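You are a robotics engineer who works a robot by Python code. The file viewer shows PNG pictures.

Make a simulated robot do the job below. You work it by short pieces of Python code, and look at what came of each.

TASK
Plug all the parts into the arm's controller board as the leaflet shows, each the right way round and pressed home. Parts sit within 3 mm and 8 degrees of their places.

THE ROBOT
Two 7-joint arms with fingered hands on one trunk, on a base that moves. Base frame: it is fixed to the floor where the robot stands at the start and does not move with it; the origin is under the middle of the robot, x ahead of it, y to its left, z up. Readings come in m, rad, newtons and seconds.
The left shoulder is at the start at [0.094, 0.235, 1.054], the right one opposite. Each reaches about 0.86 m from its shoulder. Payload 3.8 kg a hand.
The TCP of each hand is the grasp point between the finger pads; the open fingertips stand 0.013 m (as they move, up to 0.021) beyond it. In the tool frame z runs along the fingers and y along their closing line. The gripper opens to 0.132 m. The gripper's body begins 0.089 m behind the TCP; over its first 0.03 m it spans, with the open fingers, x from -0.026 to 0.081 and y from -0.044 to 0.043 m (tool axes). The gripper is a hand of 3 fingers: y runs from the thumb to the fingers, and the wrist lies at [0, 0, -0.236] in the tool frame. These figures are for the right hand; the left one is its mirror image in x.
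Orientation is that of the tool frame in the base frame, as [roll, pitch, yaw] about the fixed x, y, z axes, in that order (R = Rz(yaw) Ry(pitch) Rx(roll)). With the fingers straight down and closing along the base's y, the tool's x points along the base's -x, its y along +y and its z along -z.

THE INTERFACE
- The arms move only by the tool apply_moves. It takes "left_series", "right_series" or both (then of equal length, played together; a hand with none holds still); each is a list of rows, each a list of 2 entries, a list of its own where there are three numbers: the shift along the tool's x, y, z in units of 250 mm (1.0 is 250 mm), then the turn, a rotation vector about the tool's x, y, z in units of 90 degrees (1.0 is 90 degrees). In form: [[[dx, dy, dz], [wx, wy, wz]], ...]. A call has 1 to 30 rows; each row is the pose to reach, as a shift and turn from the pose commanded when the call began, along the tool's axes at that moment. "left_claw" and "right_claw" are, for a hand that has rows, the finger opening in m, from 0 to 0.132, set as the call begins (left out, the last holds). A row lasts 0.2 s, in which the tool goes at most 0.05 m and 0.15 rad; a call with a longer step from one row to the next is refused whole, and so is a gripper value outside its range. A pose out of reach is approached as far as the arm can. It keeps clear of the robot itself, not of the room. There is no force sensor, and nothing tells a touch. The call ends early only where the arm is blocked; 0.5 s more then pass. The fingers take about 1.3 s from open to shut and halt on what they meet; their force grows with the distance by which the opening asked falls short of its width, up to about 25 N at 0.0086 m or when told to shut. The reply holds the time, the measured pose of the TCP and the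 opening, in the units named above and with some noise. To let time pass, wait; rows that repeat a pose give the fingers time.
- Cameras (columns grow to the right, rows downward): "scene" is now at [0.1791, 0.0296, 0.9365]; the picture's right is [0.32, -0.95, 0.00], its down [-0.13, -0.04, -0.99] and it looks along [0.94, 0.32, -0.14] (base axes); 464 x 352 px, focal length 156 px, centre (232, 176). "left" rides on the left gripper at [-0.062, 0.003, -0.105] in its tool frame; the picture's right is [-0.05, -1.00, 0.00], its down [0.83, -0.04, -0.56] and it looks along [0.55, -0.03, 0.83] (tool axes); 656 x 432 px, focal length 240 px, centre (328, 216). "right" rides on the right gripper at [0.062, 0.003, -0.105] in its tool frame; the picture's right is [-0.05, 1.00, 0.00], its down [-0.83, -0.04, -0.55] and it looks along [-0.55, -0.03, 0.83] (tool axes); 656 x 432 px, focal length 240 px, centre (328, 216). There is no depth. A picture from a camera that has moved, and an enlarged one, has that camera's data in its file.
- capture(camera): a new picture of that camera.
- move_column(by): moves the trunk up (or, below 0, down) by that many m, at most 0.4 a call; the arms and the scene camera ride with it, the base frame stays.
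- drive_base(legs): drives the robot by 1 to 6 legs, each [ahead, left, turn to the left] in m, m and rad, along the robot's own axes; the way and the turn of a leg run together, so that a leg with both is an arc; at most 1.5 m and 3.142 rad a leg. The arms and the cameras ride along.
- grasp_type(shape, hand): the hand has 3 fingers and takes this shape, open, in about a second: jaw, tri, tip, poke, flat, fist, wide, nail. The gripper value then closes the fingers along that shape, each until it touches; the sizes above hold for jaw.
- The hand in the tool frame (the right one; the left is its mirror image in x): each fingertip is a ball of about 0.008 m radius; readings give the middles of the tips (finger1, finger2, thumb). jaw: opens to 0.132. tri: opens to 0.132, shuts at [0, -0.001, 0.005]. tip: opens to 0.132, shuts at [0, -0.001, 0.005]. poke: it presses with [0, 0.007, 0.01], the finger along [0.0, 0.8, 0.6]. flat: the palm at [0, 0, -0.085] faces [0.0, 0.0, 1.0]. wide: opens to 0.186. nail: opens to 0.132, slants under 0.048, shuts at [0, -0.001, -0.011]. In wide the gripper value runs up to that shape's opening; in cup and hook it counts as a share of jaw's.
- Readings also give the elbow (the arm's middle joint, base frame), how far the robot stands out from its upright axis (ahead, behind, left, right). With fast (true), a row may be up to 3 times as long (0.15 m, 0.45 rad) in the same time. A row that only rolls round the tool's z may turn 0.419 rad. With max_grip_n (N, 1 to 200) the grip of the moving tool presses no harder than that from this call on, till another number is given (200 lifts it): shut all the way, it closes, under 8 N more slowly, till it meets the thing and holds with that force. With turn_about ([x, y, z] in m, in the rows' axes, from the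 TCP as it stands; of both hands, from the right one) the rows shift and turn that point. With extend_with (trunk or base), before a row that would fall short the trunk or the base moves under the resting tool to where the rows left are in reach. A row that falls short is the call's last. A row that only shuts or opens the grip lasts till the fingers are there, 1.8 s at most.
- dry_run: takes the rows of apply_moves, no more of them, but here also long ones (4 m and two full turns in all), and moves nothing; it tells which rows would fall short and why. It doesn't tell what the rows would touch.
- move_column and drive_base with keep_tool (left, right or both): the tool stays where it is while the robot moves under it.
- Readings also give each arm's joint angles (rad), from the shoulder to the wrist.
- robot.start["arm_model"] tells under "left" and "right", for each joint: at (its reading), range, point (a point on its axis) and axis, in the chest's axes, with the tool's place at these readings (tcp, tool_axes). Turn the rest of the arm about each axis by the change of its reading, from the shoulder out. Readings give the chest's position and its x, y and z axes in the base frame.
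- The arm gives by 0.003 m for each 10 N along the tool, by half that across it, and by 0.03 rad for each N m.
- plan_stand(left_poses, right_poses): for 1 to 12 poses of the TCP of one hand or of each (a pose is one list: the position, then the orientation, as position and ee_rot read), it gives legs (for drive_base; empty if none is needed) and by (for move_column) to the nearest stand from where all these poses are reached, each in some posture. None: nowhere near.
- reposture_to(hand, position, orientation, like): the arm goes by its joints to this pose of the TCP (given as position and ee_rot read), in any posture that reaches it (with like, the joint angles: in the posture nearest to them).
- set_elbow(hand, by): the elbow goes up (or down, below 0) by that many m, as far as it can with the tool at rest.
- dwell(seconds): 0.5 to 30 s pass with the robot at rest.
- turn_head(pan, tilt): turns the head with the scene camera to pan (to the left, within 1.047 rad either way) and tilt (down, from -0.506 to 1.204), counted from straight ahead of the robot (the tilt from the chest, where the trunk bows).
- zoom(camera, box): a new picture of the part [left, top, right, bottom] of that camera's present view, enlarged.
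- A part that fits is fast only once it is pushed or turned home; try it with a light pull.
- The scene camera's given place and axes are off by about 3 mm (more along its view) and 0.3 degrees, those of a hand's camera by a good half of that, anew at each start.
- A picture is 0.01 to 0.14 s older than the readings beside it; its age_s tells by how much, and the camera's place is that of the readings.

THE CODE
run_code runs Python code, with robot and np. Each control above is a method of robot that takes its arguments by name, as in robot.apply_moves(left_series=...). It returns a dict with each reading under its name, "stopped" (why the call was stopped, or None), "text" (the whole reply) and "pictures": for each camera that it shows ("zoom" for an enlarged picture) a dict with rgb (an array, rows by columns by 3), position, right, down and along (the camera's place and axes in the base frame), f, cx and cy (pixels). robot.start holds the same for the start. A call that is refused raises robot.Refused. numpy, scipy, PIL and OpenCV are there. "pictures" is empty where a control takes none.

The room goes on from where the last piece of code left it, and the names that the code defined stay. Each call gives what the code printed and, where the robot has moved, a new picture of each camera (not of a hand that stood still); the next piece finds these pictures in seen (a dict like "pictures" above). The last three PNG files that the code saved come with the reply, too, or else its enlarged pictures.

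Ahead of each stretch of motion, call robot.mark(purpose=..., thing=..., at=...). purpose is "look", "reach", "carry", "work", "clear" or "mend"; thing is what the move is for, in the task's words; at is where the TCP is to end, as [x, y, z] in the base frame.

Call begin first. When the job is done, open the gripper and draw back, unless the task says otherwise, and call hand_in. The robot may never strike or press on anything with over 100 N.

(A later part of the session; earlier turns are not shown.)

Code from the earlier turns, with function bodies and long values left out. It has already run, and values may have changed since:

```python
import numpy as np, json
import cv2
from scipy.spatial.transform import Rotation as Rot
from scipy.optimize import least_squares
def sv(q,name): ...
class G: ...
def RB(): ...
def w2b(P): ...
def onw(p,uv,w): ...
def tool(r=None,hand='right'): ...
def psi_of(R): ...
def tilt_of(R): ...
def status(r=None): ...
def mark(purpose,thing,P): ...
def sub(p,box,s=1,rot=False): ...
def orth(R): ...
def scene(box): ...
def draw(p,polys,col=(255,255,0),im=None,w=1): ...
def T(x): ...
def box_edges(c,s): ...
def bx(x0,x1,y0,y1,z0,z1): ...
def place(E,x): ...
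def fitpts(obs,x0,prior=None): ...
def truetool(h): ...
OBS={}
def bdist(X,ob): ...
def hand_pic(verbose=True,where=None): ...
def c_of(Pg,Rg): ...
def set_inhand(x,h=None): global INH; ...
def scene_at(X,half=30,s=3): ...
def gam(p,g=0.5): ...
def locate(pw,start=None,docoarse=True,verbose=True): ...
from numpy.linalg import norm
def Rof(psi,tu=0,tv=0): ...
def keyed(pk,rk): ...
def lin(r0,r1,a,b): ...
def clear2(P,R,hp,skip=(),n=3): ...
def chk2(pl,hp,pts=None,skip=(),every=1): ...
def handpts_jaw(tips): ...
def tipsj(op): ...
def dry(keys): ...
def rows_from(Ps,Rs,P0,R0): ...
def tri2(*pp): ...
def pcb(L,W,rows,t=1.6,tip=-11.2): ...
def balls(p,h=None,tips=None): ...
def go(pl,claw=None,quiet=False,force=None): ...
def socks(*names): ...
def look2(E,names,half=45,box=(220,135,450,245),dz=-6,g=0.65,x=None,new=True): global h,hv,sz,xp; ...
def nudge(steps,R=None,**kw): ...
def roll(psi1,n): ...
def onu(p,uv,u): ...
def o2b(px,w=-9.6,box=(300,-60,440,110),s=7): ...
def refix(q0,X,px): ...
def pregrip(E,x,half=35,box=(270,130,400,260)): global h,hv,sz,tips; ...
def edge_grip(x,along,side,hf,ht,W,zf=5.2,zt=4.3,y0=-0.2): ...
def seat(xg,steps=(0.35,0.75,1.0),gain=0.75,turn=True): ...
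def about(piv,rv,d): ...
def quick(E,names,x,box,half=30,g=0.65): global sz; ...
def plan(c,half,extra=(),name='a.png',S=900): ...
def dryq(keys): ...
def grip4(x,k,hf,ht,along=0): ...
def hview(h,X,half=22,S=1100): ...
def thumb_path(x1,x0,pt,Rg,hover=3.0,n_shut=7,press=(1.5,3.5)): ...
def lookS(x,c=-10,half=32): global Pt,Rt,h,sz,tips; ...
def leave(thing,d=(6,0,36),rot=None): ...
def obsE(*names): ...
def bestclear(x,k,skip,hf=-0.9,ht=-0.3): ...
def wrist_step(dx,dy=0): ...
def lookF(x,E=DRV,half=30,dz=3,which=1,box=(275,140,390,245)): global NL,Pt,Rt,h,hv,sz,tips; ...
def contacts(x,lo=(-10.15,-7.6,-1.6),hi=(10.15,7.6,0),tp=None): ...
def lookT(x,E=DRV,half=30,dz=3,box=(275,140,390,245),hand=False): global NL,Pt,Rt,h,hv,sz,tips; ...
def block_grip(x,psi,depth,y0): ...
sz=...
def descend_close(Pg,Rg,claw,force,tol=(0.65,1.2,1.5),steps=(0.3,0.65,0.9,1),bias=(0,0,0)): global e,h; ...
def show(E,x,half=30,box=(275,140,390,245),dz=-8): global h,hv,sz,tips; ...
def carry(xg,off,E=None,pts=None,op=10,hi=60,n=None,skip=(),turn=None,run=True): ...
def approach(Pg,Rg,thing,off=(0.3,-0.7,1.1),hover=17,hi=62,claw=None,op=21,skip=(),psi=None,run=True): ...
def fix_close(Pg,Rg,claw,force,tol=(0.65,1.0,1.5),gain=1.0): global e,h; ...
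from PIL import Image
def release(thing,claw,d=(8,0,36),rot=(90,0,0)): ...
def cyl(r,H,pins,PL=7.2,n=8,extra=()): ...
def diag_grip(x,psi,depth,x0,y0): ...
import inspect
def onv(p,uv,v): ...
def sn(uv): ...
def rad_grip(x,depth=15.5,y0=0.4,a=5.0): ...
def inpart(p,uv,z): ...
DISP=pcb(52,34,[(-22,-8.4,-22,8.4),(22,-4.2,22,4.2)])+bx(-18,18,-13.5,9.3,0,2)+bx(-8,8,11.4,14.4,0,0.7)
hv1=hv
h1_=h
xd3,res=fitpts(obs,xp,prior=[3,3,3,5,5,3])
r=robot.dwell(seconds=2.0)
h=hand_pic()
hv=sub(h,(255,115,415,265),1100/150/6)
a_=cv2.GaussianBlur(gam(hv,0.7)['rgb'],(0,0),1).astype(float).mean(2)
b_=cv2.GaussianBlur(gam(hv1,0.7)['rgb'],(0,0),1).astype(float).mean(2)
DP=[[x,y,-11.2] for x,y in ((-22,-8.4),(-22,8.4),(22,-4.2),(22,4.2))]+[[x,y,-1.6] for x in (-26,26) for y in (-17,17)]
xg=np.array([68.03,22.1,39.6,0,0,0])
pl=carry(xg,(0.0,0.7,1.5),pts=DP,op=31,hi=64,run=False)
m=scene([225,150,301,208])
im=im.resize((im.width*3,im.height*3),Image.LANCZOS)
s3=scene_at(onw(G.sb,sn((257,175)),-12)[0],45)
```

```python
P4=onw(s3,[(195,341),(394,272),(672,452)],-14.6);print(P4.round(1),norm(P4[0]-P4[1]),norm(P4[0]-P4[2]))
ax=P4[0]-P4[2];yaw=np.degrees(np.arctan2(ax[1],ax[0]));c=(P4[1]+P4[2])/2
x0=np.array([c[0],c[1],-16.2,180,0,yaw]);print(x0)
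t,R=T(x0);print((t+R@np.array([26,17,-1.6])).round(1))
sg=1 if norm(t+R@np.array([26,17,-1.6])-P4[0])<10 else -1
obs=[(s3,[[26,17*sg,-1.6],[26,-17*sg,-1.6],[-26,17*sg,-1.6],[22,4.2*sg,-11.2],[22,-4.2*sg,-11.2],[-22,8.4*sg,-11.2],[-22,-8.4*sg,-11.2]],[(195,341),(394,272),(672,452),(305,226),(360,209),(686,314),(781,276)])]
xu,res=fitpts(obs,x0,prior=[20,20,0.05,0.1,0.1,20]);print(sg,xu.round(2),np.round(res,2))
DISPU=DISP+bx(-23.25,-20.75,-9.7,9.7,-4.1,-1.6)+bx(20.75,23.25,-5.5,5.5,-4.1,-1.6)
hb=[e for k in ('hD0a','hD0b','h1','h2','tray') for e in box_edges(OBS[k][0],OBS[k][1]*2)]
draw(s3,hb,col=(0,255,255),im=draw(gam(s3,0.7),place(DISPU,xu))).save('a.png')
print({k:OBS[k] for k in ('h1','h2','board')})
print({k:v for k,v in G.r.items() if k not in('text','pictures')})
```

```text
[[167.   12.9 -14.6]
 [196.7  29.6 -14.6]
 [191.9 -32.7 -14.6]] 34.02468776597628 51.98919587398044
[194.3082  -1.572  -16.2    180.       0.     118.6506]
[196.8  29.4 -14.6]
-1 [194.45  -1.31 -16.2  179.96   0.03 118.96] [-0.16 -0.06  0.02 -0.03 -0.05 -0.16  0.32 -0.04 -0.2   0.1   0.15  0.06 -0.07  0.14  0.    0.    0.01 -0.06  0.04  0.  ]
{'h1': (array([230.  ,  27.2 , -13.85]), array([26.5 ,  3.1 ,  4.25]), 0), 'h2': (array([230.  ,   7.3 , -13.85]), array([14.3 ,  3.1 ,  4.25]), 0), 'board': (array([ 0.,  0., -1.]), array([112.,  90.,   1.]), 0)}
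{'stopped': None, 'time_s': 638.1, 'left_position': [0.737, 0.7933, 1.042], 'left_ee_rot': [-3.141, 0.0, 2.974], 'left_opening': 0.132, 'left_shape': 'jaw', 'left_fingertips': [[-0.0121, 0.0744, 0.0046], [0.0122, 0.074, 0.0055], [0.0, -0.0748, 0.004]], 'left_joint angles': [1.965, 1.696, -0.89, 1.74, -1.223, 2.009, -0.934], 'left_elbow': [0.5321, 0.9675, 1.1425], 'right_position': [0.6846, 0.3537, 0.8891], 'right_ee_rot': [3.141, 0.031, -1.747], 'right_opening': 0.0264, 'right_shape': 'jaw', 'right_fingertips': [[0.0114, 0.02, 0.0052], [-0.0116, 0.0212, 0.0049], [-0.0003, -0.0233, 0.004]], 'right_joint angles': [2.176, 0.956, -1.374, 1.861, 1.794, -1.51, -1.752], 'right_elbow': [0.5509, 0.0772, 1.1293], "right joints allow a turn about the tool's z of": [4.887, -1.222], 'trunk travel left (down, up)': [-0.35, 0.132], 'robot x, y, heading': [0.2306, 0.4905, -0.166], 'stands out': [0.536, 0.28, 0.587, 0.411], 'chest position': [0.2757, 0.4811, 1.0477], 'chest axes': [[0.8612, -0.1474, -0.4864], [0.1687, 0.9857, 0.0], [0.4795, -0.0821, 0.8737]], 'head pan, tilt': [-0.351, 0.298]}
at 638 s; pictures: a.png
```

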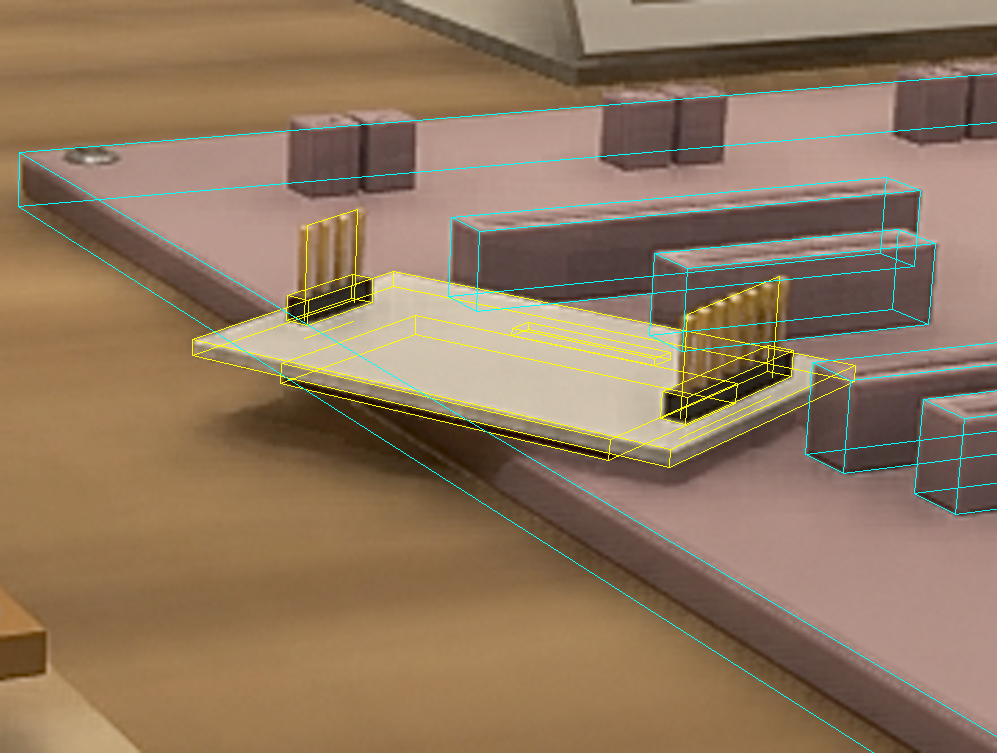

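```python
AM=robot.start['arm_model'];print(AM['left']);print(AM['right'])
print(onw(s3,[(20,157),(350,402),(500,468),(997,748)],-18.2).round(1))
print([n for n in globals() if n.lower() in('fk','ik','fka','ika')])
print('left',tool(hand='left')[0].round(0),psi_of(tool(hand='left')[1]),'chest',w2b(G.r['chest position']).round(0),'scene',G.sb['position'].round(0))
print(G.cam,G.camR)
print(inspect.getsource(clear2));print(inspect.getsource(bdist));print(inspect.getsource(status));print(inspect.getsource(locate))
```

```text
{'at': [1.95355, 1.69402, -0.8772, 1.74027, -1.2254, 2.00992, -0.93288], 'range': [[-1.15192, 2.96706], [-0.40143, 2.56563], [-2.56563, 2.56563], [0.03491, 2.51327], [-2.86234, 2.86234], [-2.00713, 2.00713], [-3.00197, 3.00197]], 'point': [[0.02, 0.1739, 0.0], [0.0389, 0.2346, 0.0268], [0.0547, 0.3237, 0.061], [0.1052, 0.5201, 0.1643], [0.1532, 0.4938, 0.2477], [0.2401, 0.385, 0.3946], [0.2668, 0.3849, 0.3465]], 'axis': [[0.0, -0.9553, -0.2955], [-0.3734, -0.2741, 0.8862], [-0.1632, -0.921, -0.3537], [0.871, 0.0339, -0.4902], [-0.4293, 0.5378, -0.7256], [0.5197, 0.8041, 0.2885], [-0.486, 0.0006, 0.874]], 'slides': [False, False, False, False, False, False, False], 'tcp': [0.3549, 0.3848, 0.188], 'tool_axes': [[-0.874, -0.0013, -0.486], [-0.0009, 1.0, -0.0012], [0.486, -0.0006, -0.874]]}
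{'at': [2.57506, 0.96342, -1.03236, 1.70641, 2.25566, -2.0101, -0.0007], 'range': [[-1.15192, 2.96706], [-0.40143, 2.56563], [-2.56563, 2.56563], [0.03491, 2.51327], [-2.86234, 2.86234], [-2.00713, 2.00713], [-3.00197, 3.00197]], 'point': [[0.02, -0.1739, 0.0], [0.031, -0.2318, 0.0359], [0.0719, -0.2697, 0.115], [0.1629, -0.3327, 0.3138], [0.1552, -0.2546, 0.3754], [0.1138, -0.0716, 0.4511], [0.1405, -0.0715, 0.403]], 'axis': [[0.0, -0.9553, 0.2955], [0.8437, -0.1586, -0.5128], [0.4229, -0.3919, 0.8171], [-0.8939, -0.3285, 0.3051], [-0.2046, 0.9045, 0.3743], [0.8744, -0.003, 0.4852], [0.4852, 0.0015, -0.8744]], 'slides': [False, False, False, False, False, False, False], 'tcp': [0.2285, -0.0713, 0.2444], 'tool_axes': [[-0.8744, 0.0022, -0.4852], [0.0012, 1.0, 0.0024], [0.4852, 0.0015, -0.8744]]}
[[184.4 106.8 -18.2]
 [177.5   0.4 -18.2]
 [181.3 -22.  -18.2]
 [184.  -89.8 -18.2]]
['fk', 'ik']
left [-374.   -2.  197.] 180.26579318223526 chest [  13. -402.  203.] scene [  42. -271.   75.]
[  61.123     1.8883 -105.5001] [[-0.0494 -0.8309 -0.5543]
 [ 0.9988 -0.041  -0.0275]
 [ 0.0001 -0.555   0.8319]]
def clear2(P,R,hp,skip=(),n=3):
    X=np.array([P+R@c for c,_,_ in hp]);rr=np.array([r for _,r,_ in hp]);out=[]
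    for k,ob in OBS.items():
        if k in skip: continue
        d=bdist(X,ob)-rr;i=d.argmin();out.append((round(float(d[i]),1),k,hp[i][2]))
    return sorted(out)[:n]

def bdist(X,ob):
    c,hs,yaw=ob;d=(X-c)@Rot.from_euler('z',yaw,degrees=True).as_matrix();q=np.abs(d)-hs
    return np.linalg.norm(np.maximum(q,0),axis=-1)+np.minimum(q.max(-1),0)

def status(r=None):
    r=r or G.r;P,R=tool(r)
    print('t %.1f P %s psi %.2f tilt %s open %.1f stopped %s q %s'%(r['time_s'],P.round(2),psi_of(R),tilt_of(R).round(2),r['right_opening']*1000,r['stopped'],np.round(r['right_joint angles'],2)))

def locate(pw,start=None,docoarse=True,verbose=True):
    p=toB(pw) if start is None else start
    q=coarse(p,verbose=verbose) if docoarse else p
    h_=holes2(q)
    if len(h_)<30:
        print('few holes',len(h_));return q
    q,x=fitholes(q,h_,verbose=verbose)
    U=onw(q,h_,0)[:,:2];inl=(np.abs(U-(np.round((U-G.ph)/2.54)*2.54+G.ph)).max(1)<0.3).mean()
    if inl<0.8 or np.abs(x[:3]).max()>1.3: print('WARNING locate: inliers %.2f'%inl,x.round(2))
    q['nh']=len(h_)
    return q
at 638 s; pictures: none, as the robot has not moved
```

```python
def chestB(r=None):
    r=r or G.r;return w2b(r['chest position']),RB().T@orth(np.array(r['chest axes']).T)
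def FK(hand,q,full=False,ch=None):
    M=AM[hand];R=np.eye(3);t=np.zeros(3);pts=[]
    for p,a,q0,qi in zip(M['point'],M['axis'],M['at'],q):
        p=np.array(p)*1000;a=np.array(a)/norm(a);pts.append(R@p+t)
        Ri=Rot.from_rotvec(a*(qi-q0)).as_matrix();t=R@(p-Ri@p)+t;R=R@Ri
    P=R@(np.array(M['tcp'])*1000)+t;Rt=R@orth(np.array(M['tool_axes']).T);c,Rc=ch or chestB()
    if full: return c+Rc@P,Rc@Rt,np.array(pts)@Rc.T+c
    return c+Rc@P,Rc@Rt
def IK(hand,P,R,q0,w=0.02):
    rg=np.array(AM[hand]['range']);ch=chestB();q0=np.clip(q0,rg[:,0]+0.03,rg[:,1]-0.03)
    def f(q):
        p,r=FK(hand,q,ch=ch);return np.r_[(p-P)/100,Rot.from_matrix(r.T@R).as_rotvec()*2,(q-q0)*w]
    s=least_squares(f,q0,bounds=(rg[:,0]+0.02,rg[:,1]-0.02));return s.x,norm(s.fun[:6]),np.minimum(s.x-rg[:,0],rg[:,1]-s.x)
for hd in ('left','right'):
    q=np.array(G.r[hd+'_joint angles']);P,R,pts=FK(hd,q,True);Pm,Rm=tool(hand=hd)
    print(hd,(P-Pm).round(1),np.degrees(Rot.from_matrix(R.T@Rm).as_rotvec()).round(2));print(pts.round(0),w2b(G.r[hd+'_elbow']).round(0))
```

```text
left [ 0.6 -0.8 -2.2] [ 0.01 -0.08 -0.03]
[[-161. -385.  193.]
 [-222. -356.  208.]
 [-311. -326.  230.]
 [-508. -233.  296.]
 [-482. -150.  346.]
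 [-373.   -2.  432.]
 [-373.   -2.  377.]] [-510. -233.  298.]
right [ 1.3 -0.3 -0.8] [-0.09 -0.05 -0.02]
[[ 187. -385.  193.]
 [ 246. -355.  212.]
 [ 289. -271.  233.]
 [ 364.  -62.  283.]
 [ 275.  -16.  286.]
 [  77.   22.  280.]
 [  75.   22.  225.]] [363. -62. 285.]
at 638 s; pictures: none, as the robot has not moved
```

```python
qL0=np.array(G.r['left_joint angles']);qR0=np.array(G.r['right_joint angles'])
def slerp(R0,R1,f): return R0@Rot.from_rotvec(Rot.from_matrix(R0.T@R1).as_rotvec()*f).as_matrix()
def track(hand,q,poses):
    worst=9;err=0
    for P,R in poses:
        q,e,m=IK(hand,P,R,q);worst=min(worst,m.min());err=max(err,e)
    return q,err,worst
def seg(P0,R0,P1,R1,n=6): return [(P0+(P1-P0)*f,slerp(R0,R1,f)) for f in np.linspace(0,1,n+1)[1:]]
PL0,RL0=tool(hand='left');Ppick=np.array([194,0,-3.]);Rpick=Rof(299)
for sgn in (1,-1):
    ps=np.linspace(180,299 if sgn>0 else -61,10)
    q,e,m=track('left',qL0,[(PL0+(Ppick-PL0)*f,Rof(p)) for f,p in zip(np.linspace(0,1,10),ps)]);print('left pick',sgn,q.round(2),round(e,3),round(m,2))
q,e,m=track('left',qL0,[(PL0+(Ppick-PL0)*f,Rof(p)) for f,p in zip(np.linspace(0,1,10),np.linspace(180,119,10))]);print('left pick 119',q.round(2),round(e,3),round(m,2))
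```

```text
left pick 1 [ 2.26  0.19 -1.43  1.19 -1.4   1.49  1.98] 0.0 0.02
left pick -1 [ 2.95 -0.04 -2.55  1.34 -2.84 -0.81 -2.04] 0.968 0.02
left pick 119 [ 2.18  0.17 -1.29  1.19 -1.54  1.59 -1.15] 0.0 0.02
at 638 s; pictures: none, as the robot has not moved
```

```python
qLp,e,m=track('left',qL0,[(PL0+(Ppick-PL0)*f,Rof(p)) for f,p in zip(np.linspace(0,1,10),np.linspace(180,299,10))])
PR0,RR0=tool()
def Rz(a): return Rot.from_euler('z',a,degrees=True).as_matrix()
def Ry(a): return Rot.from_euler('y',a,degrees=True).as_matrix()
def HL(al,be,ps): return Rz(al)@Ry(-(90+be))@Rof(ps)   # z toward +u, pitched up by be
print(HL(0,0,270).round(2))
res=[]
import time;t0=time.time()
for (u0,v0,w0) in [(60,0,130),(160,0,120),(160,60,120),(240,-20,120)]:
  for al in (0,-20,-40):
    for be in (0,12):
      for ps in (270,315):
        P=np.array([u0,v0,w0],float);RL=HL(al,be,ps)
        ql,el,ml=track('left',qLp,seg(Ppick,Rpick,P,RL,5))
        out=[]
        for sg in (1,-1):
            z=-RL[:,2];y=sg*RL[:,0];RR=np.c_[np.cross(y,z),y,z]
            qr,er,mr=track('right',qR0,seg(PR0,RR0,P,RR,7));out.append((sg,round(er,3),round(mr,2),qr.round(1).tolist()))
        print((u0,v0,w0),al,be,ps,'L',round(el,3),round(ml,2),ql.round(1).tolist(),'R',out)
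print(time.time()-t0)
```

```text
), [1.1, 0.4, 0.6, 2.3, 1.7, -2.0, -3.0])]
(160, 0, 120) 0 12 315 L 0.0 0.61 [1.1, 0.5, -0.6, 1.9, -1.2, 0.5, 1.3] R [(1, np.float64(0.001), np.float64(0.02), [0.9, 1.5, -0.4, 2.0, 2.8, -0.9, -0.7]), (-1, np.float64(0.001), np.float64(0.02), [1.0, 0.5, 0.5, 2.0, 1.8, -1.8, -3.0])]
(160, 0, 120) -20 0 270 L 0.0 0.73 [1.4, 0.5, -0.6, 1.6, -1.0, 1.0, 0.5] R [(1, np.float64(0.001), np.float64(0.02), [0.4, 1.4, -0.0, 2.2, 2.8, -0.5, -1.5]), (-1, np.float64(0.004), np.float64(0.02), [1.2, 1.8, -1.1, 2.3, 0.8, 0.6, -2.5])]
(160, 0, 120) -20 0 315 L 0.0 0.69 [1.4, 0.5, -0.6, 1.6, -0.9, 1.0, 1.2] R [(1, np.float64(0.0), np.float64(0.02), [0.4, 1.4, -0.0, 2.2, 2.8, -0.5, -0.7]), (-1, np.float64(0.004), np.float64(0.02), [0.7, 0.4, 0.5, 2.2, 1.7, -1.4, -3.0])]
(160, 0, 120) -20 12 270 L 0.0 0.7 [1.2, 0.4, -0.5, 1.5, -0.9, 1.0, 0.3] R [(1, np.float64(0.001), np.float64(0.02), [0.4, 1.7, -0.0, 2.2, 2.8, -0.4, -1.4]), (-1, np.float64(0.187), np.float64(0.02), [1.9, 1.9, -1.7, 2.3, 0.4, 0.4, -2.1])]
(160, 0, 120) -20 12 315 L 0.0 0.72 [1.3, 0.4, -0.6, 1.5, -0.8, 1.0, 1.1] R [(1, np.float64(0.001), np.float64(0.02), [0.4, 1.7, -0.0, 2.2, 2.8, -0.4, -0.6]), (-1, np.float64(0.002), np.float64(0.02), [0.5, 1.1, 0.2, 2.3, 2.0, -0.8, -3.0])]
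(160, 0, 120) -40 0 270 L 0.0 0.53 [1.6, 0.3, -0.6, 1.1, -0.8, 1.5, 0.3] R [(1, np.float64(0.006), np.float64(0.02), [0.2, 1.4, 0.0, 2.5, 2.8, 0.1, -1.6]), (-1, np.float64(0.284), np.float64(0.02), [0.3, 1.3, 0.1, 2.5, 0.6, -0.1, -2.5])]
(160, 0, 120) -40 0 315 L 0.0 0.57 [1.6, 0.4, -0.7, 1.1, -0.7, 1.4, 1.0] R [(1, np.float64(0.006), np.float64(0.02), [0.2, 1.4, 0.0, 2.5, 2.8, 0.1, -0.8]), (-1, np.float64(0.092), np.float64(0.02), [0.3, 1.3, 0.1, 2.5, 0.8, -0.1, -1.9])]
(160, 0, 120) -40 12 270 L 0.0 0.5 [1.5, 0.3, -0.5, 1.1, -0.7, 1.5, 0.2] R [(1, np.float64(0.008), np.float64(0.02), [-0.2, 1.8, 0.5, 2.5, 2.5, 0.2, -0.9]), (-1, np.float64(0.186), np.float64(0.02), [0.1, 1.7, 0.2, 2.5, 0.3, -0.1, -1.9])]
(160, 0, 120) -40 12 315 L 0.0 0.54 [1.5, 0.3, -0.6, 1.1, -0.6, 1.5, 1.0] R [(1, np.float64(0.007), np.float64(0.02), [-0.2, 1.8, 0.5, 2.5, 2.5, 0.2, -0.1]), (-1, np.float64(0.079), np.float64(0.02), [0.1, 1.7, 0.2, 2.5, 0.3, -0.1, -1.2])]
(160, 60, 120) 0 0 270 L 0.001 0.67 [1.3, 0.6, -0.6, 1.7, -1.2, 0.6, 0.7] R [(1, np.float64(0.0), np.float64(0.02), [1.0, 1.3, -0.5, 1.7, 2.8, -1.0, -1.5]), (-1, np.float64(0.389), np.float64(0.02), [1.3, 1.5, -1.0, 1.7, 0.1, 1.0, -1.8])]
(160, 60, 120) 0 0 315 L 0.0 0.73 [1.4, 0.6, -0.7, 1.7, -1.1, 0.6, 1.5] R [(1, np.float64(0.0), np.float64(0.02), [1.0, 1.3, -0.5, 1.7, 2.8, -1.0, -0.7]), (-1, np.float64(0.243), np.float64(0.02), [1.1, 0.2, 0.7, 1.8, 1.7, -2.0, -3.0])]
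(160, 60, 120) 0 12 270 L 0.001 0.63 [1.2, 0.4, -0.5, 1.6, -1.1, 0.7, 0.4] R [(1, np.float64(0.0), np.float64(0.02), [1.2, 1.5, -0.7, 1.7, 2.8, -1.0, -1.5]), (-1, np.float64(0.338), np.float64(0.02), [1.5, 1.5, -1.1, 1.8, -0.1, 1.0, -1.6])]
(160, 60, 120) 0 12 315 L 0.0 0.76 [1.2, 0.4, -0.5, 1.6, -1.0, 0.7, 1.2] R [(1, np.float64(0.0), np.float64(0.02), [1.2, 1.5, -0.7, 1.7, 2.8, -1.0, -0.7]), (-1, np.float64(0.152), np.float64(0.02), [1.2, 0.3, 0.6, 1.8, 1.6, -2.0, -3.0])]
(160, 60, 120) -20 0 270 L 0.0 0.74 [1.5, 0.4, -0.5, 1.3, -0.9, 1.2, 0.4] R [(1, np.float64(0.0), np.float64(0.02), [0.7, 1.4, -0.3, 2.0, 2.8, -0.5, -1.5]), (-1, np.float64(0.002), np.float64(0.13), [1.8, 1.7, -1.7, 2.1, 0.7, 0.7, -2.4])]
(160, 60, 120) -20 0 315 L 0.0 0.68 [1.5, 0.5, -0.6, 1.3, -0.8, 1.1, 1.1] R [(1, np.float64(0.0), np.float64(0.02), [0.7, 1.4, -0.3, 2.0, 2.8, -0.5, -0.7]), (-1, np.float64(0.086), np.float64(0.02), [0.9, 0.3, 0.5, 2.1, 1.6, -1.5, -3.0])]
(160, 60, 120) -20 12 270 L 0.0 0.72 [1.4, 0.3, -0.4, 1.2, -0.8, 1.2, 0.2] R [(1, np.float64(0.001), np.float64(0.02), [0.9, 1.6, -0.5, 2.1, 2.8, -0.5, -1.4]), (-1, np.float64(0.003), np.float64(0.02), [2.6, 1.7, -2.4, 2.1, 0.6, 0.6, -2.3])]
(160, 60, 120) -20 12 315 L 0.0 0.71 [1.4, 0.4, -0.5, 1.2, -0.7, 1.2, 1.0] R [(1, np.float64(0.0), np.float64(0.02), [0.9, 1.6, -0.5, 2.1, 2.8, -0.5, -0.6]), (-1, np.float64(0.002), np.float64(0.02), [0.8, 1.0, 0.1, 2.1, 1.9, -1.0, -3.0])]
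(160, 60, 120) -40 0 270 L 0.001 0.3 [1.8, 0.2, -0.6, 0.6, -0.8, 1.7, 0.1] R [(1, np.float64(0.001), np.float64(0.02), [0.6, 1.4, -0.2, 2.3, 2.8, 0.1, -1.5]), (-1, np.float64(0.005), np.float64(0.02), [0.5, 1.4, -0.2, 2.3, 0.6, -0.1, -2.4])]
(160, 60, 120) -40 0 315 L 0.001 0.32 [1.8, 0.3, -0.7, 0.6, -0.7, 1.7, 0.9] R [(1, np.float64(0.0), np.float64(0.02), [0.6, 1.4, -0.2, 2.3, 2.8, 0.1, -0.7]), (-1, np.float64(0.001), np.float64(0.08), [0.5, 1.4, -0.2, 2.3, 0.3, -0.1, -1.4])]
(160, 60, 120) -40 12 270 L 0.001 0.24 [1.7, 0.2, -0.5, 0.5, -0.7, 1.8, 0.0] R [(1, np.float64(0.001), np.float64(0.11), [1.1, 1.8, -0.7, 2.4, 2.6, 0.1, -1.0]), (-1, np.float64(0.002), np.float64(0.03), [0.8, 1.7, -0.4, 2.4, 0.3, -0.1, -1.8])]
(160, 60, 120) -40 12 315 L 0.001 0.26 [1.7, 0.2, -0.6, 0.5, -0.6, 1.7, 0.8] R [(1, np.float64(0.001), np.float64(0.02), [1.0, 1.8, -0.6, 2.4, 2.8, 0.1, -0.5]), (-1, np.float64(0.001), np.float64(0.1), [0.7, 1.7, -0.3, 2.4, 0.6, -0.1, -1.4])]
(240, -20, 120) 0 0 270 L 0.002 0.57 [1.6, 0.6, -1.0, 1.9, -1.6, 0.2, 1.2] R [(1, np.float64(0.001), np.float64(0.02), [0.5, 1.3, 0.1, 1.8, 2.8, -1.2, -1.5]), (-1, np.float64(1.212), np.float64(0.02), [1.0, 0.3, 0.9, 2.2, 2.0, -2.0, -3.0])]
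(240, -20, 120) 0 0 315 L 0.0 0.64 [1.5, 0.6, -1.0, 1.9, -1.6, 0.3, 2.0] R [(1, np.float64(0.0), np.float64(0.02), [0.5, 1.3, 0.1, 1.8, 2.8, -1.2, -0.7]), (-1, np.float64(0.058), np.float64(0.02), [0.9, 0.4, 0.8, 1.9, 2.0, -2.0, -3.0])]
(240, -20, 120) 0 12 270 L 0.0 0.56 [1.6, 0.6, -1.2, 1.8, -2.3, -0.2, 1.9] R [(1, np.float64(0.001), np.float64(0.02), [0.5, 1.5, 0.0, 1.9, 2.8, -1.1, -1.5]), (-1, np.float64(1.169), np.float64(0.02), [1.0, 0.5, 0.8, 2.2, 1.9, -2.0, -3.0])]
(240, -20, 120) 0 12 315 L 0.001 0.67 [1.2, 0.3, -0.7, 1.8, -1.3, 0.4, 1.4] R [(1, np.float64(0.001), np.float64(0.02), [0.5, 1.5, 0.0, 1.9, 2.8, -1.1, -0.7]), (-1, np.float64(0.014), np.float64(0.02), [0.9, 0.5, 0.7, 1.9, 2.0, -2.0, -3.0])]
(240, -20, 120) -20 0 270 L 0.0 0.72 [1.4, 0.3, -0.7, 1.5, -1.1, 0.9, 0.5] R [(1, np.float64(0.001), np.float64(0.02), [0.1, 1.3, 0.4, 2.1, 2.8, -0.8, -1.5]), (-1, np.float64(0.005), np.float64(0.02), [0.7, 2.1, -0.8, 2.1, 0.8, 1.0, -2.5])]
(240, -20, 120) -20 0 315 L 0.0 0.69 [1.5, 0.4, -0.7, 1.5, -1.0, 0.9, 1.3] R [(1, np.float64(0.001), np.float64(0.02), [0.1, 1.3, 0.4, 2.1, 2.8, -0.8, -0.7]), (-1, np.float64(0.797), np.float64(0.02), [2.9, 2.5, -2.5, 2.5, 2.1, -0.5, -3.0])]
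(240, -20, 120) -20 12 270 L 0.0 0.59 [1.3, 0.2, -0.6, 1.4, -1.0, 1.0, 0.3] R [(1, np.float64(0.097), np.float64(0.02), [2.9, 2.3, -2.5, 2.2, 2.8, -0.7, -1.5]), (-1, np.float64(0.146), np.float64(0.02), [2.1, 2.1, -1.9, 2.2, 0.2, 0.7, -1.9])]
(240, -20, 120) -20 12 315 L 0.0 0.63 [1.3, 0.2, -0.6, 1.4, -0.9, 0.9, 1.1] R [(1, np.float64(0.001), np.float64(0.02), [-0.0, 1.5, 0.5, 2.1, 2.8, -0.7, -0.6]), (-1, np.float64(0.584), np.float64(0.02), [2.9, 2.5, -2.4, 2.4, 2.1, -0.7, -3.0])]
(240, -20, 120) -40 0 270 L 0.0 0.56 [1.6, 0.2, -0.6, 1.0, -0.9, 1.4, 0.3] R [(1, np.float64(0.002), np.float64(0.05), [-0.2, 1.3, 0.5, 2.4, 2.8, -0.3, -1.5]), (-1, np.float64(0.222), np.float64(0.02), [-0.3, 1.3, 0.5, 2.4, 0.1, 0.3, -1.9])]
(240, -20, 120) -40 0 315 L 0.0 0.6 [1.7, 0.2, -0.7, 1.0, -0.8, 1.4, 1.0] R [(1, np.float64(0.001), np.float64(0.02), [-0.2, 1.3, 0.5, 2.4, 2.8, -0.3, -0.8]), (-1, np.float64(0.033), np.float64(0.02), [0.4, 2.3, -0.7, 2.4, 1.4, 1.0, -2.3])]
(240, -20, 120) -40 12 270 L 0.0 0.48 [1.5, 0.1, -0.5, 0.9, -0.8, 1.4, 0.2] R [(1, np.float64(0.001), np.float64(0.02), [2.5, 2.4, -2.3, 2.5, 2.8, -0.3, -1.5]), (-1, np.float64(0.108), np.float64(0.02), [-1.1, 1.6, 1.3, 2.4, 0.8, 0.3, -2.5])]
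(240, -20, 120) -40 12 315 L 0.0 0.52 [1.6, 0.1, -0.6, 0.9, -0.7, 1.4, 0.9] R [(1, np.float64(0.002), np.float64(0.02), [-0.5, 1.5, 0.8, 2.4, 2.7, -0.2, -0.5]), (-1, np.float64(0.091), np.float64(0.02), [2.9, 2.5, -2.5, 2.5, 2.0, -0.4, -3.0])]
32.53397512435913
at 638 s; pictures: none, as the robot has not moved
```

```python
def recv(RL,sg):
    z=-RL[:,2];y=sg*RL[:,0];return np.c_[np.cross(y,z),y,z]
def dry(hand,poses,P0,R0,**kw):
    rows=rows_from([p for p,_ in poses],[r for _,r in poses],P0,R0)
    return robot.dry_run(**{hand+'_series':rows},**kw)
P=np.array([160,40,130.]);RL=HL(-10,8,315)
r=dry('right',seg(*G.cmd,P,recv(RL,1),10),*G.cmd);print(r['text'],r.keys())
poses=[(PL0+(Ppick-PL0)*f,Rof(p)) for f,p in zip(np.linspace(0,1,10)[1:],np.linspace(180,299,10)[1:])]
r=dry('left',poses,PL0,RL0);print(r['text'])
for P,al,be in [((60,0,130),0,0),((60,0,140),0,12),((100,40,140),0,12),((100,40,140),-15,12),((160,60,140),-20,15),((160,60,160),-20,20),((0,30,140),0,10),((0,30,140),10,10)]:
    P=np.array(P,float);RL=HL(al,be,315)
    ql,el,ml=track('left',qLp,seg(Ppick,Rpick,P,RL,5));qr,er,mr=track('right',qR0,seg(PR0,RR0,P,recv(RL,1),7))
    print(P,al,be,'L',round(el,3),round(ml,2),ql.round(1),FK('left',ql,True)[2][[3,5]].round(0).tolist(),'\n   R',round(er,3),round(mr,2),qr.round(1),FK('right',qr,True)[2][[3,5]].round(0).tolist())
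    print('    ',dry('right',seg(*G.cmd,P,recv(RL,1),10),*G.cmd)['text'][:160].replace('\n',' | '))
```

```text
every row is in reach
right fingertips at the last pose, as now bent (base frame): [[0.696, 0.265, 0.998], [0.711, 0.257, 0.981], [0.673, 0.267, 0.959]] dict_keys(['stopped', 'text', 'every row is in reach', 'right fingertips at the last pose, as now bent (base frame)', 'pictures'])
left hand would fall short: row 6, 7, 8, 9 (row 6: the arm would meet the other arm; short by 0.004 m and 0.017 rad; the last pose is in reach with the trunk moved by 0.1 m; with extend_with the robot looks for a place from which the rows are in reach)
left fingertips at the last pose, as now bent (base frame): [[0.567, 0.221, 0.835], [0.575, 0.198, 0.835], [0.712, 0.258, 0.837]]
[ 60.   0. 130.] 0 0 L 0.0 0.46 [ 1.1  0.9 -0.5  2.1 -1.   0.6  1.5] [[-414.0, -154.0, 33.0], [-176.0, 0.0, 130.0]] 
   R 0.0 0.02 [ 1.1  1.3 -0.6  2.1  2.8 -0.6 -0.7] [[521.0, -198.0, 121.0], [296.0, 0.0, 130.0]]
     every row is in reach | right fingertips at the last pose, as now bent (base frame): [[0.672, 0.368, 1.0], [0.689, 0.366, 0.983], [0.65, 0.372, 0.96]]
[ 60.   0. 140.] 0 12 L 0.0 0.5 [ 1.   0.7 -0.4  2.  -1.   0.6  1.3] [[-378.0, -181.0, -26.0], [-171.0, 0.0, 91.0]] 
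   R 0.0 0.02 [ 1.5  1.5 -1.   2.1  2.8 -0.6 -0.6] [[524.0, -186.0, 206.0], [291.0, 0.0, 189.0]]
     every row is in reach | right fingertips at the last pose, as now bent (base frame): [[0.673, 0.373, 1.008], [0.689, 0.367, 0.991], [0.649, 0.368, 0.97]]
[100.  40. 140.] 0 12 L 0.0 0.66 [ 1.1  0.6 -0.5  1.8 -1.   0.7  1.3] [[-335.0, -148.0, -21.0], [-131.0, 40.0, 91.0]] 
   R 0.0 0.02 [ 1.4  1.5 -0.9  1.9  2.8 -0.8 -0.6] [[525.0, -188.0, 194.0], [331.0, 40.0, 189.0]]
     every row is in reach | right fingertips at the last pose, as now bent (base frame): [[0.706, 0.327, 1.008], [0.722, 0.32, 0.991], [0.682, 0.322, 0.969]]
[100.  40. 140.] -15 12 L 0.0 0.72 [ 1.3  0.5 -0.5  1.5 -0.8  1.   1.1] [[-308.0, -117.0, 1.0], [-123.0, 100.0, 91.0]] 
   R 0.0 0.02 [ 1.3  1.6 -0.9  2.2  2.8 -0.4 -0.5] [[543.0, -221.0, 217.0], [323.0, -20.0, 189.0]]
     every row is in reach | right fingertips at the last pose, as now bent (base frame): [[0.708, 0.324, 1.008], [0.722, 0.314, 0.991], [0.683, 0.326, 0.969]]
[160.  60. 140.] -20 15 L 0.0 0.71 [ 1.4  0.3 -0.5  1.2 -0.7  1.1  1. ] [[-235.0, -92.0, 16.0], [-55.0, 138.0, 79.0]] 
   R 0.001 0.02 [ 1.1  1.7 -0.6  2.1  2.8 -0.5 -0.5] [[555.0, -255.0, 229.0], [375.0, -18.0, 201.0]]
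     every row is in reach | right fingertips at the last pose, as now bent (base frame): [[0.718, 0.262, 1.007], [0.731, 0.25, 0.99], [0.693, 0.264, 0.969]]
[160.  60. 160.] -20 20 L 0.0 0.71 [ 1.4  0.3 -0.5  1.2 -0.7  1.1  1. ] [[-225.0, -96.0, 11.0], [-49.0, 136.0, 79.0]] 
   R 0.0 0.02 [ 1.7  1.8 -1.2  2.1  2.8 -0.5 -0.4] [[547.0, -253.0, 275.0], [369.0, -16.0, 241.0]]
     every row is in reach | right fingertips at the last pose, as now bent (base frame): [[0.719, 0.263, 1.026], [0.731, 0.25, 1.01], [0.692, 0.262, 0.989]]
[  0.  30. 140.] 0 10 L 0.0 0.57 [ 1.   0.8 -0.3  1.9 -0.8  0.8  1.2] [[-410.0, -187.0, -5.0], [-233.0, 30.0, 99.0]] 
   R 0.0 0.02 [ 1.7  1.3 -1.1  2.   2.8 -0.5 -0.6] [[483.0, -133.0, 199.0], [233.0, 30.0, 181.0]]
     every row is in reach | right fingertips at the last pose, as now bent (base frame): [[0.713, 0.426, 1.009], [0.729, 0.42, 0.992], [0.689, 0.423, 0.97]]
[  0.  30. 140.] 10 10 L 0.0 0.43 [ 0.9  0.8 -0.3  2.1 -1.   0.6  1.3] [[-424.0, -209.0, -11.0], [-229.0, -10.0, 99.0]] 
   R 0.0 0.02 [ 1.7  1.2 -1.1  1.8  2.8 -0.8 -0.6] [[464.0, -115.0, 185.0], [229.0, 70.0, 181.0]]
     every row is in reach | right fingertips at the last pose, as now bent (base frame): [[0.712, 0.427, 1.009], [0.729, 0.425, 0.992], [0.689, 0.42, 0.97]]
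at 638 s; pictures: scene
```

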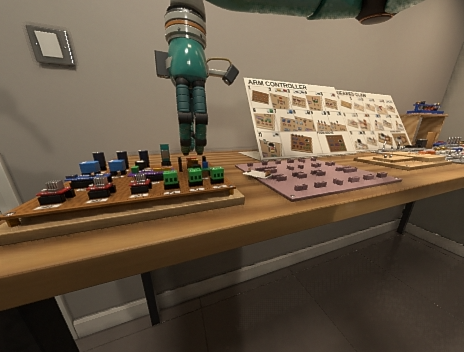

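```python
def dry2(pL,pR,**kw):
    return robot.dry_run(left_series=rows_from([p for p,_ in pL],[r for _,r in pL],PL0,RL0),right_series=rows_from([p for p,_ in pR],[r for _,r in pR],*G.cmd),**kw)
P=np.array([140,40,150.]);RL=HL(-10,5,315);RR=recv(RL,1);z=RL[:,2]
pL=seg(PL0,RL0,P-z*60,RL,12)+[(P,RL)]*8
pR=seg(*G.cmd,P+z*150,RR,12)+[(P+z*d,RR) for d in (120,90,70,50,40,30,18,10)]
print(dry2(pL,pR)['text'])
try: print(dry2(pL,pR,left_claw=0.044,right_claw=0.044)['text'])
except Exception as ex: print(ex)
```

```text
every row is in reach
left fingertips at the last pose, as now bent (base frame): [[0.632, 0.3, 1.038], [0.648, 0.295, 1.055], [0.737, 0.254, 0.941]]
right fingertips at the last pose, as now bent (base frame): [[0.696, 0.274, 1.019], [0.711, 0.267, 1.002], [0.673, 0.278, 0.98]]
every row is in reach
left fingertips at the last pose, as now bent (base frame): [[0.632, 0.3, 1.038], [0.648, 0.295, 1.055], [0.737, 0.254, 0.941]]
right fingertips at the last pose, as now bent (base frame): [[0.696, 0.274, 1.019], [0.711, 0.267, 1.002], [0.673, 0.278, 0.98]]
at 638 s; pictures: scene
```

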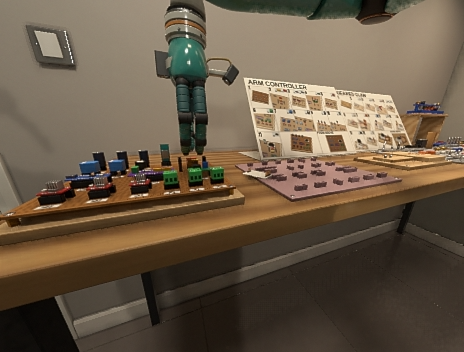

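```python
def pin_grip(x,lat,y0,hgt=7.6,a=1.3):
    "upside-down display; fingers at the long row; y0 = part centre in tool y; lat = hand shift along the part's y"
    t,R=T(x);a=np.radians(a);y=R@np.array([-np.cos(a),0,-np.sin(a)]);z=R@np.array([-np.sin(a),0,np.cos(a)]);Rg=np.c_[np.cross(y,z),y,z]
    return t+R@np.array([0,lat,-1.6-hgt])-Rg@np.array([0,y0,4.6]),Rg
def part_clear(P,R,hp,x,boxes):
    t,Rp=T(x);X=(np.array([P+R@c for c,_,_ in hp])-t)@Rp;rr=np.array([r for _,r,_ in hp]);out=[]
    for nm,(x0,x1,y0,y1,z0,z1) in boxes.items():
        d=bdist(X,(np.array([x0+x1,y0+y1,z0+z1])/2,np.array([x1-x0,y1-y0,z1-z0])/2,0))-rr;i=d.argmin();out.append((nm,round(float(d[i]),1),hp[i][2]))
    return out
DB=dict(pcb=(-26,26,-17,17,-1.6,0),r7=(-22.45,-21.55,-8.85,8.85,-11.2,-1.6),r4=(21.55,22.45,-4.65,4.65,-11.2,-1.6))
Pq,Rq=pin_grip(xu,0,0);print(Pq,psi_of(Rq),tilt_of(Rq))
for op in (51,):
    hp=handpts_jaw(tipsj(op))
    for lat in (0,1,2):
        for y0 in (0,1,2,3,4,6):
            Pq,Rq=pin_grip(xu,lat,y0);print(op,lat,y0,clear2(Pq,Rq,hp,(),2),part_clear(Pq,Rq,hp,xu,DB))
```

```text
[194.3848  -1.2214  -2.3984] 298.956520500732 [ 0.6751 -1.141 ]
51 0 0 [(-3.2, 'hD0a', 'f1'), (2.3, 'tray', 'f2n')] [('pcb', 2.3, 'th'), ('r7', 3.5, 'f1'), ('r4', 3.0, 'th')]
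51 0 1 [(-3.4, 'hD0a', 'f1n'), (2.3, 'tray', 'f2n')] [('pcb', 2.4, 'f1'), ('r7', 2.6, 'f1'), ('r4', 4.0, 'th')]
51 0 2 [(-3.2, 'hD0a', 'f1n'), (2.3, 'tray', 'f2n')] [('pcb', 1.8, 'f2'), ('r7', 1.6, 'f2'), ('r4', 5.0, 'th')]
51 0 3 [(-2.4, 'hD0a', 'f1n'), (2.2, 'tray', 'f2n')] [('pcb', 1.3, 'f1'), ('r7', 0.7, 'f1'), ('r4', 6.0, 'th')]
51 0 4 [(-1.5, 'hD0a', 'f1n'), (2.2, 'tray', 'f2n')] [('pcb', 0.8, 'f1'), ('r7', -0.3, 'f2'), ('r4', 7.0, 'th')]
51 0 6 [(-0.8, 'hD0a', 'f1n'), (2.2, 'tray', 'f2n')] [('pcb', 0.2, 'f1'), ('r7', -2.1, 'f2'), ('r4', 9.0, 'th')]
51 1 0 [(-3.1, 'hD0a', 'f1n'), (2.3, 'tray', 'f2n')] [('pcb', 2.3, 'th'), ('r7', 3.3, 'f2'), ('r4', 3.0, 'th')]
51 1 1 [(-3.4, 'hD0a', 'f1n'), (2.3, 'tray', 'f2n')] [('pcb', 2.4, 'f2'), ('r7', 2.3, 'f2'), ('r4', 4.0, 'th')]
51 1 2 [(-2.7, 'hD0a', 'f1n'), (2.3, 'tray', 'f2n')] [('pcb', 1.8, 'f2'), ('r7', 1.3, 'f2'), ('r4', 5.0, 'th')]
51 1 3 [(-1.9, 'hD0a', 'f1n'), (2.2, 'tray', 'f2n')] [('pcb', 1.3, 'f2'), ('r7', 0.4, 'f2'), ('r4', 6.0, 'th')]
51 1 4 [(-1.5, 'hD0a', 'f1n'), (2.2, 'tray', 'f2n')] [('pcb', 0.8, 'f1'), ('r7', -0.6, 'f2'), ('r4', 7.0, 'th')]
51 1 6 [(-0.3, 'hD0a', 'f1n'), (2.2, 'tray', 'f2n')] [('pcb', 0.2, 'f2'), ('r7', -2.5, 'f2'), ('r4', 9.0, 'th')]
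51 2 0 [(-3.4, 'hD0a', 'f1n'), (1.8, 'hD0b', 'f2n')] [('pcb', 2.3, 'th'), ('r7', 3.2, 'f2'), ('r4', 3.0, 'th')]
51 2 1 [(-3.1, 'hD0a', 'f1n'), (2.3, 'tray', 'f2n')] [('pcb', 2.4, 'f2'), ('r7', 2.2, 'f2'), ('r4', 4.0, 'th')]
51 2 2 [(-2.3, 'hD0a', 'f1n'), (2.3, 'tray', 'f2n')] [('pcb', 1.8, 'f1'), ('r7', 1.2, 'f2'), ('r4', 5.0, 'th')]
51 2 3 [(-1.5, 'hD0a', 'f1n'), (2.2, 'tray', 'f2n')] [('pcb', 1.3, 'f1'), ('r7', 0.2, 'f2'), ('r4', 6.0, 'th')]
51 2 4 [(-1.5, 'hD0a', 'f1n'), (2.2, 'tray', 'f2n')] [('pcb', 0.8, 'f1'), ('r7', -0.8, 'f2'), ('r4', 7.0, 'th')]
51 2 6 [(0.2, 'hD0a', 'f1n'), (2.2, 'tray', 'f2n')] [('pcb', 0.2, 'f1'), ('r7', -2.8, 'f2'), ('r4', 9.0, 'th')]
at 638 s; pictures: none, as the robot has not moved
```

```python
def thumb_pose(x,xp_,hgt,a=4,th=(0,-11.0,3.8)):
    t,R=T(x);a=np.radians(a);y=R@np.array([-np.cos(a),0,-np.sin(a)]);z=R@np.array([-np.sin(a),0,np.cos(a)]);Rg=np.c_[np.cross(y,z),y,z]
    return t+R@np.array([xp_,0,-1.6-hgt])-Rg@np.array(th),Rg
Pg,Rg=thumb_pose(xu,10.5,11.9);hp=handpts_jaw(tipsj(5));print(Pg,psi_of(Rg),tilt_of(Rg),clear2(Pg,Rg,hp,(),3),part_clear(Pg,Rg,hp,xu,DB))
P0,R0=G.cmd;Ph=Pg+[0,0,17]-np.array([0.3,0,1.2]);a0=(psi_of(R0),*tilt_of(R0));a1=(psi_of(Rg),*tilt_of(Rg))
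pl=keyed([(1,P0+[4,0,7]),(3,P0+[48,-6,14]),(5,Ph+[-18,3,24]),(7,Ph+[-1,0,6]),(8,Ph)],lin(0,7,a0,a1))
chk2(pl,handpts_jaw(tipsj(15)));print(robot.dry_run(right_series=rows_from(*pl))['text'][:60])
mark('mend','display',Pg);go(pl,claw=5,force=200)
pregrip(DISPU,xu,45,(255,105,415,255))
```

```text
[194.5327  -1.4945   1.861 ] 298.9547149949905 [ 1.9807 -3.5007] [(4.2, 'tray', 'thn'), (5.4, 'h2', 'f1'), (12.6, 'hD0a', 'f1d')] [('pcb', 0.7, 'thn'), ('r7', 1.3, 'f1d'), ('r4', 0.9, 'thd')]
rows 8 max step 34.6 mm 0.086 rad
0 [72.1 21.6 51.9] [(16.1, 'sdispR', 'f1n'), (17.2, 'yellow', 'f2n')] 
1 [89.3 19.6 56.7] [(20.4, 'sdispR', 'thn'), (22.6, 'yellow', 'f2n')] 
2 [116.1  15.6  58.9] [(26.7, 'sdispR', 'thn'), (31.0, 'buck.2', 'f2n')] 
3 [149.4   8.3  53.1] [(47.9, 'board', 'thn'), (48.3, 'sdispR', 'thn')] 
4 [176.6   1.8  43.1] [(45.2, 'hD0a', 'f1n'), (45.4, 'h2', 'f1n')] 
5 [188.   -0.3  33.7] [(33.7, 'h2', 'f1n'), (34.4, 'hD0a', 'f1n')] 
6 [193.6  -1.2  25.1] [(25.6, 'h2', 'f1n'), (26.2, 'h1', 'thn')] 
7 [194.6  -1.2  19.1] [(20.7, 'h2', 'f1'), (20.9, 'hD0a', 'f2n')] 
every row is in reach
right fingertips at the last pose, as 
t 640.1 P [192.92  -0.05  18.82] psi 298.83 tilt [ 1.74 -3.52] open 5.1 stopped None q [ 2.04  1.28 -1.35  2.04  1.79 -1.56 -2.43]
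tray fix 2 adj [ 0.68 -0.81 -0.12 -0.4  -0.35 -0.06] res {} rms 0.01
true tool [193.63  -0.9   18.69] psi 298.83 tilt [ 1.76 -3.55] true-cmd [-0.6   0.59  1.02]
open 5.1 [[12.1, 12.1, 4.7], [-11.7, 10.6, 5.1], [0.3, -12.2, 4.2]] 
tips in part frame [[-11.68, 11.56, -30.98], [-10.15, -12.23, -30.56], [12.62, -0.18, -29.86]]
at 640 s; pictures: scene, right, a.png, b.png
```

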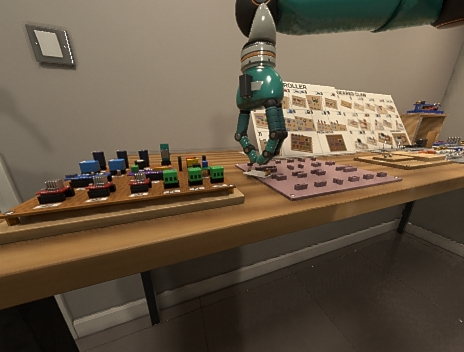

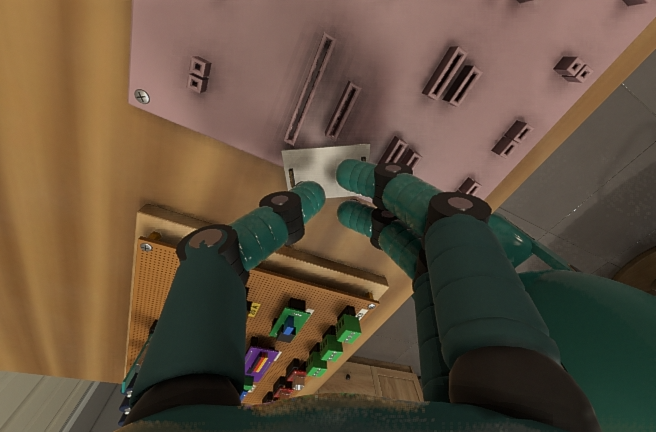

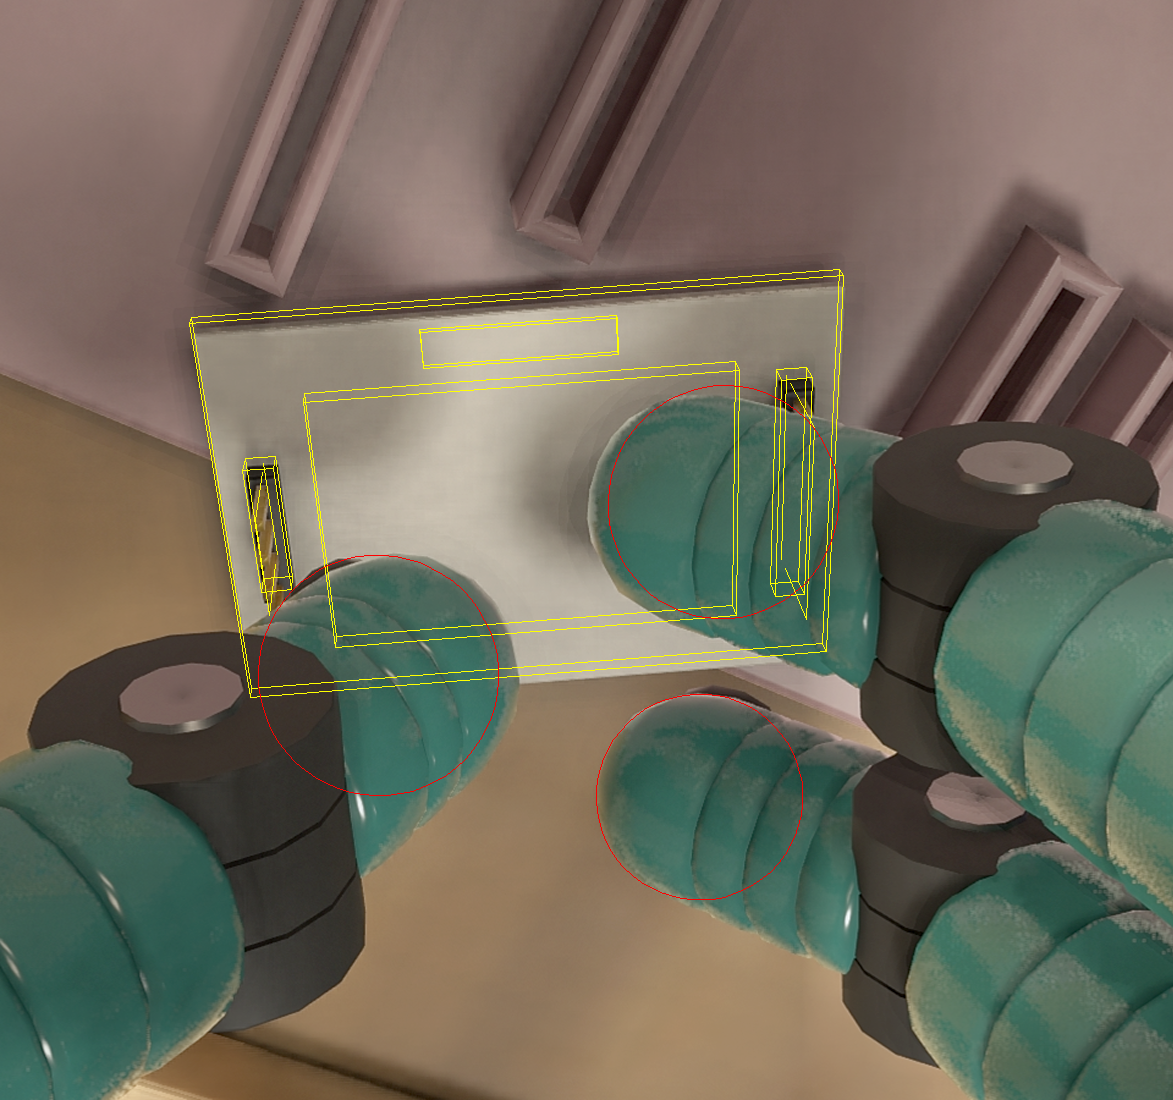

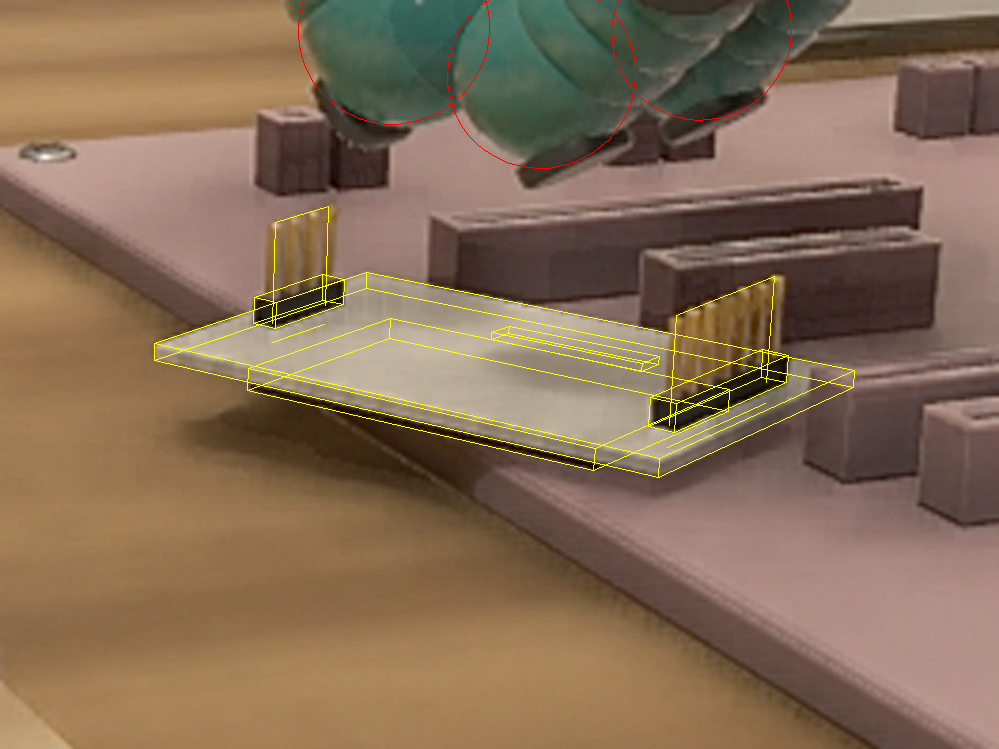

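```python
obs=[(hv,[[26,17,-1.6],[-26,17,-1.6],[26,-17,-1.6]][:2],[(195,337),(841,287)]),(sz,[[26,-17,-1.6],[26,17,-1.6],[-26,-17,-1.6]],[(157,344),(366,273),(656,459)])]
xu1,res=fitpts(obs,xu,prior=[3,3,0.3,0.1,0.1,3]);print(xu1.round(2),np.round(res,2))
draw(gam(hv,0.7),place(DISPU,xu1)).save('c.png')
print('tray edge',onw(hv,[(0,374),(205,458),(720,668),(857,724)],-18.2).round(1).tolist())
Pg,Rg=thumb_pose(xu1,9.8,12.0,th=(0,-11.4,3.8));print(Pg)
Pc,Rc=c_of(Pg,Rg);d=Pc-G.cmd[0];print(d.round(2))
nudge([d*[1,1,f] for f in (0.3,0.65,0.9,1)],R=Rc)
pregrip(DISPU,xu1,45,(255,115,415,265));print((truetool(h)[0]-Pg).round(2))
```

```text
[193.87  -1.85 -16.01 179.98  -0.   119.  ] [-0.14 -0.21  0.49 -0.08 -0.49  0.04 -0.16 -0.02  0.14  0.05 -0.03 -0.03  0.09  0.03 -0.04  0.  ]
tray edge [[185.2, 42.0, -18.2], [185.2, 24.5, -18.2], [185.3, -25.6, -18.2], [185.3, -40.7, -18.2]]
[194.5005  -3.0003   2.1776]
[  0.87  -2.1  -16.51]
t 641.2 P [193.83  -3.54   2.72] psi 298.78 tilt [ 1.74 -3.52] open 5.1 stopped None q [ 2.    1.27 -1.36  2.06  1.76 -1.53 -2.41]
tray fix 2 adj [ 0.27 -0.46 -0.8  -0.22 -0.18 -0.56] res {} rms 0.05
true tool [194.1   -4.     1.91] psi 298.74 tilt [ 1.75 -3.54] true-cmd [-1.01 -0.4   0.76]
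open 5.1 [[12.1, 12.1, 4.7], [-11.7, 10.6, 5.1], [0.3, -12.2, 4.2]] 
tips in part frame [[-14.44, 11.19, -14.03], [-12.85, -12.6, -13.6], [9.9, -0.5, -12.89]]
[-0.4  -1.   -0.27]
at 641 s; pictures: scene, right, c.png, a.png, b.png
```

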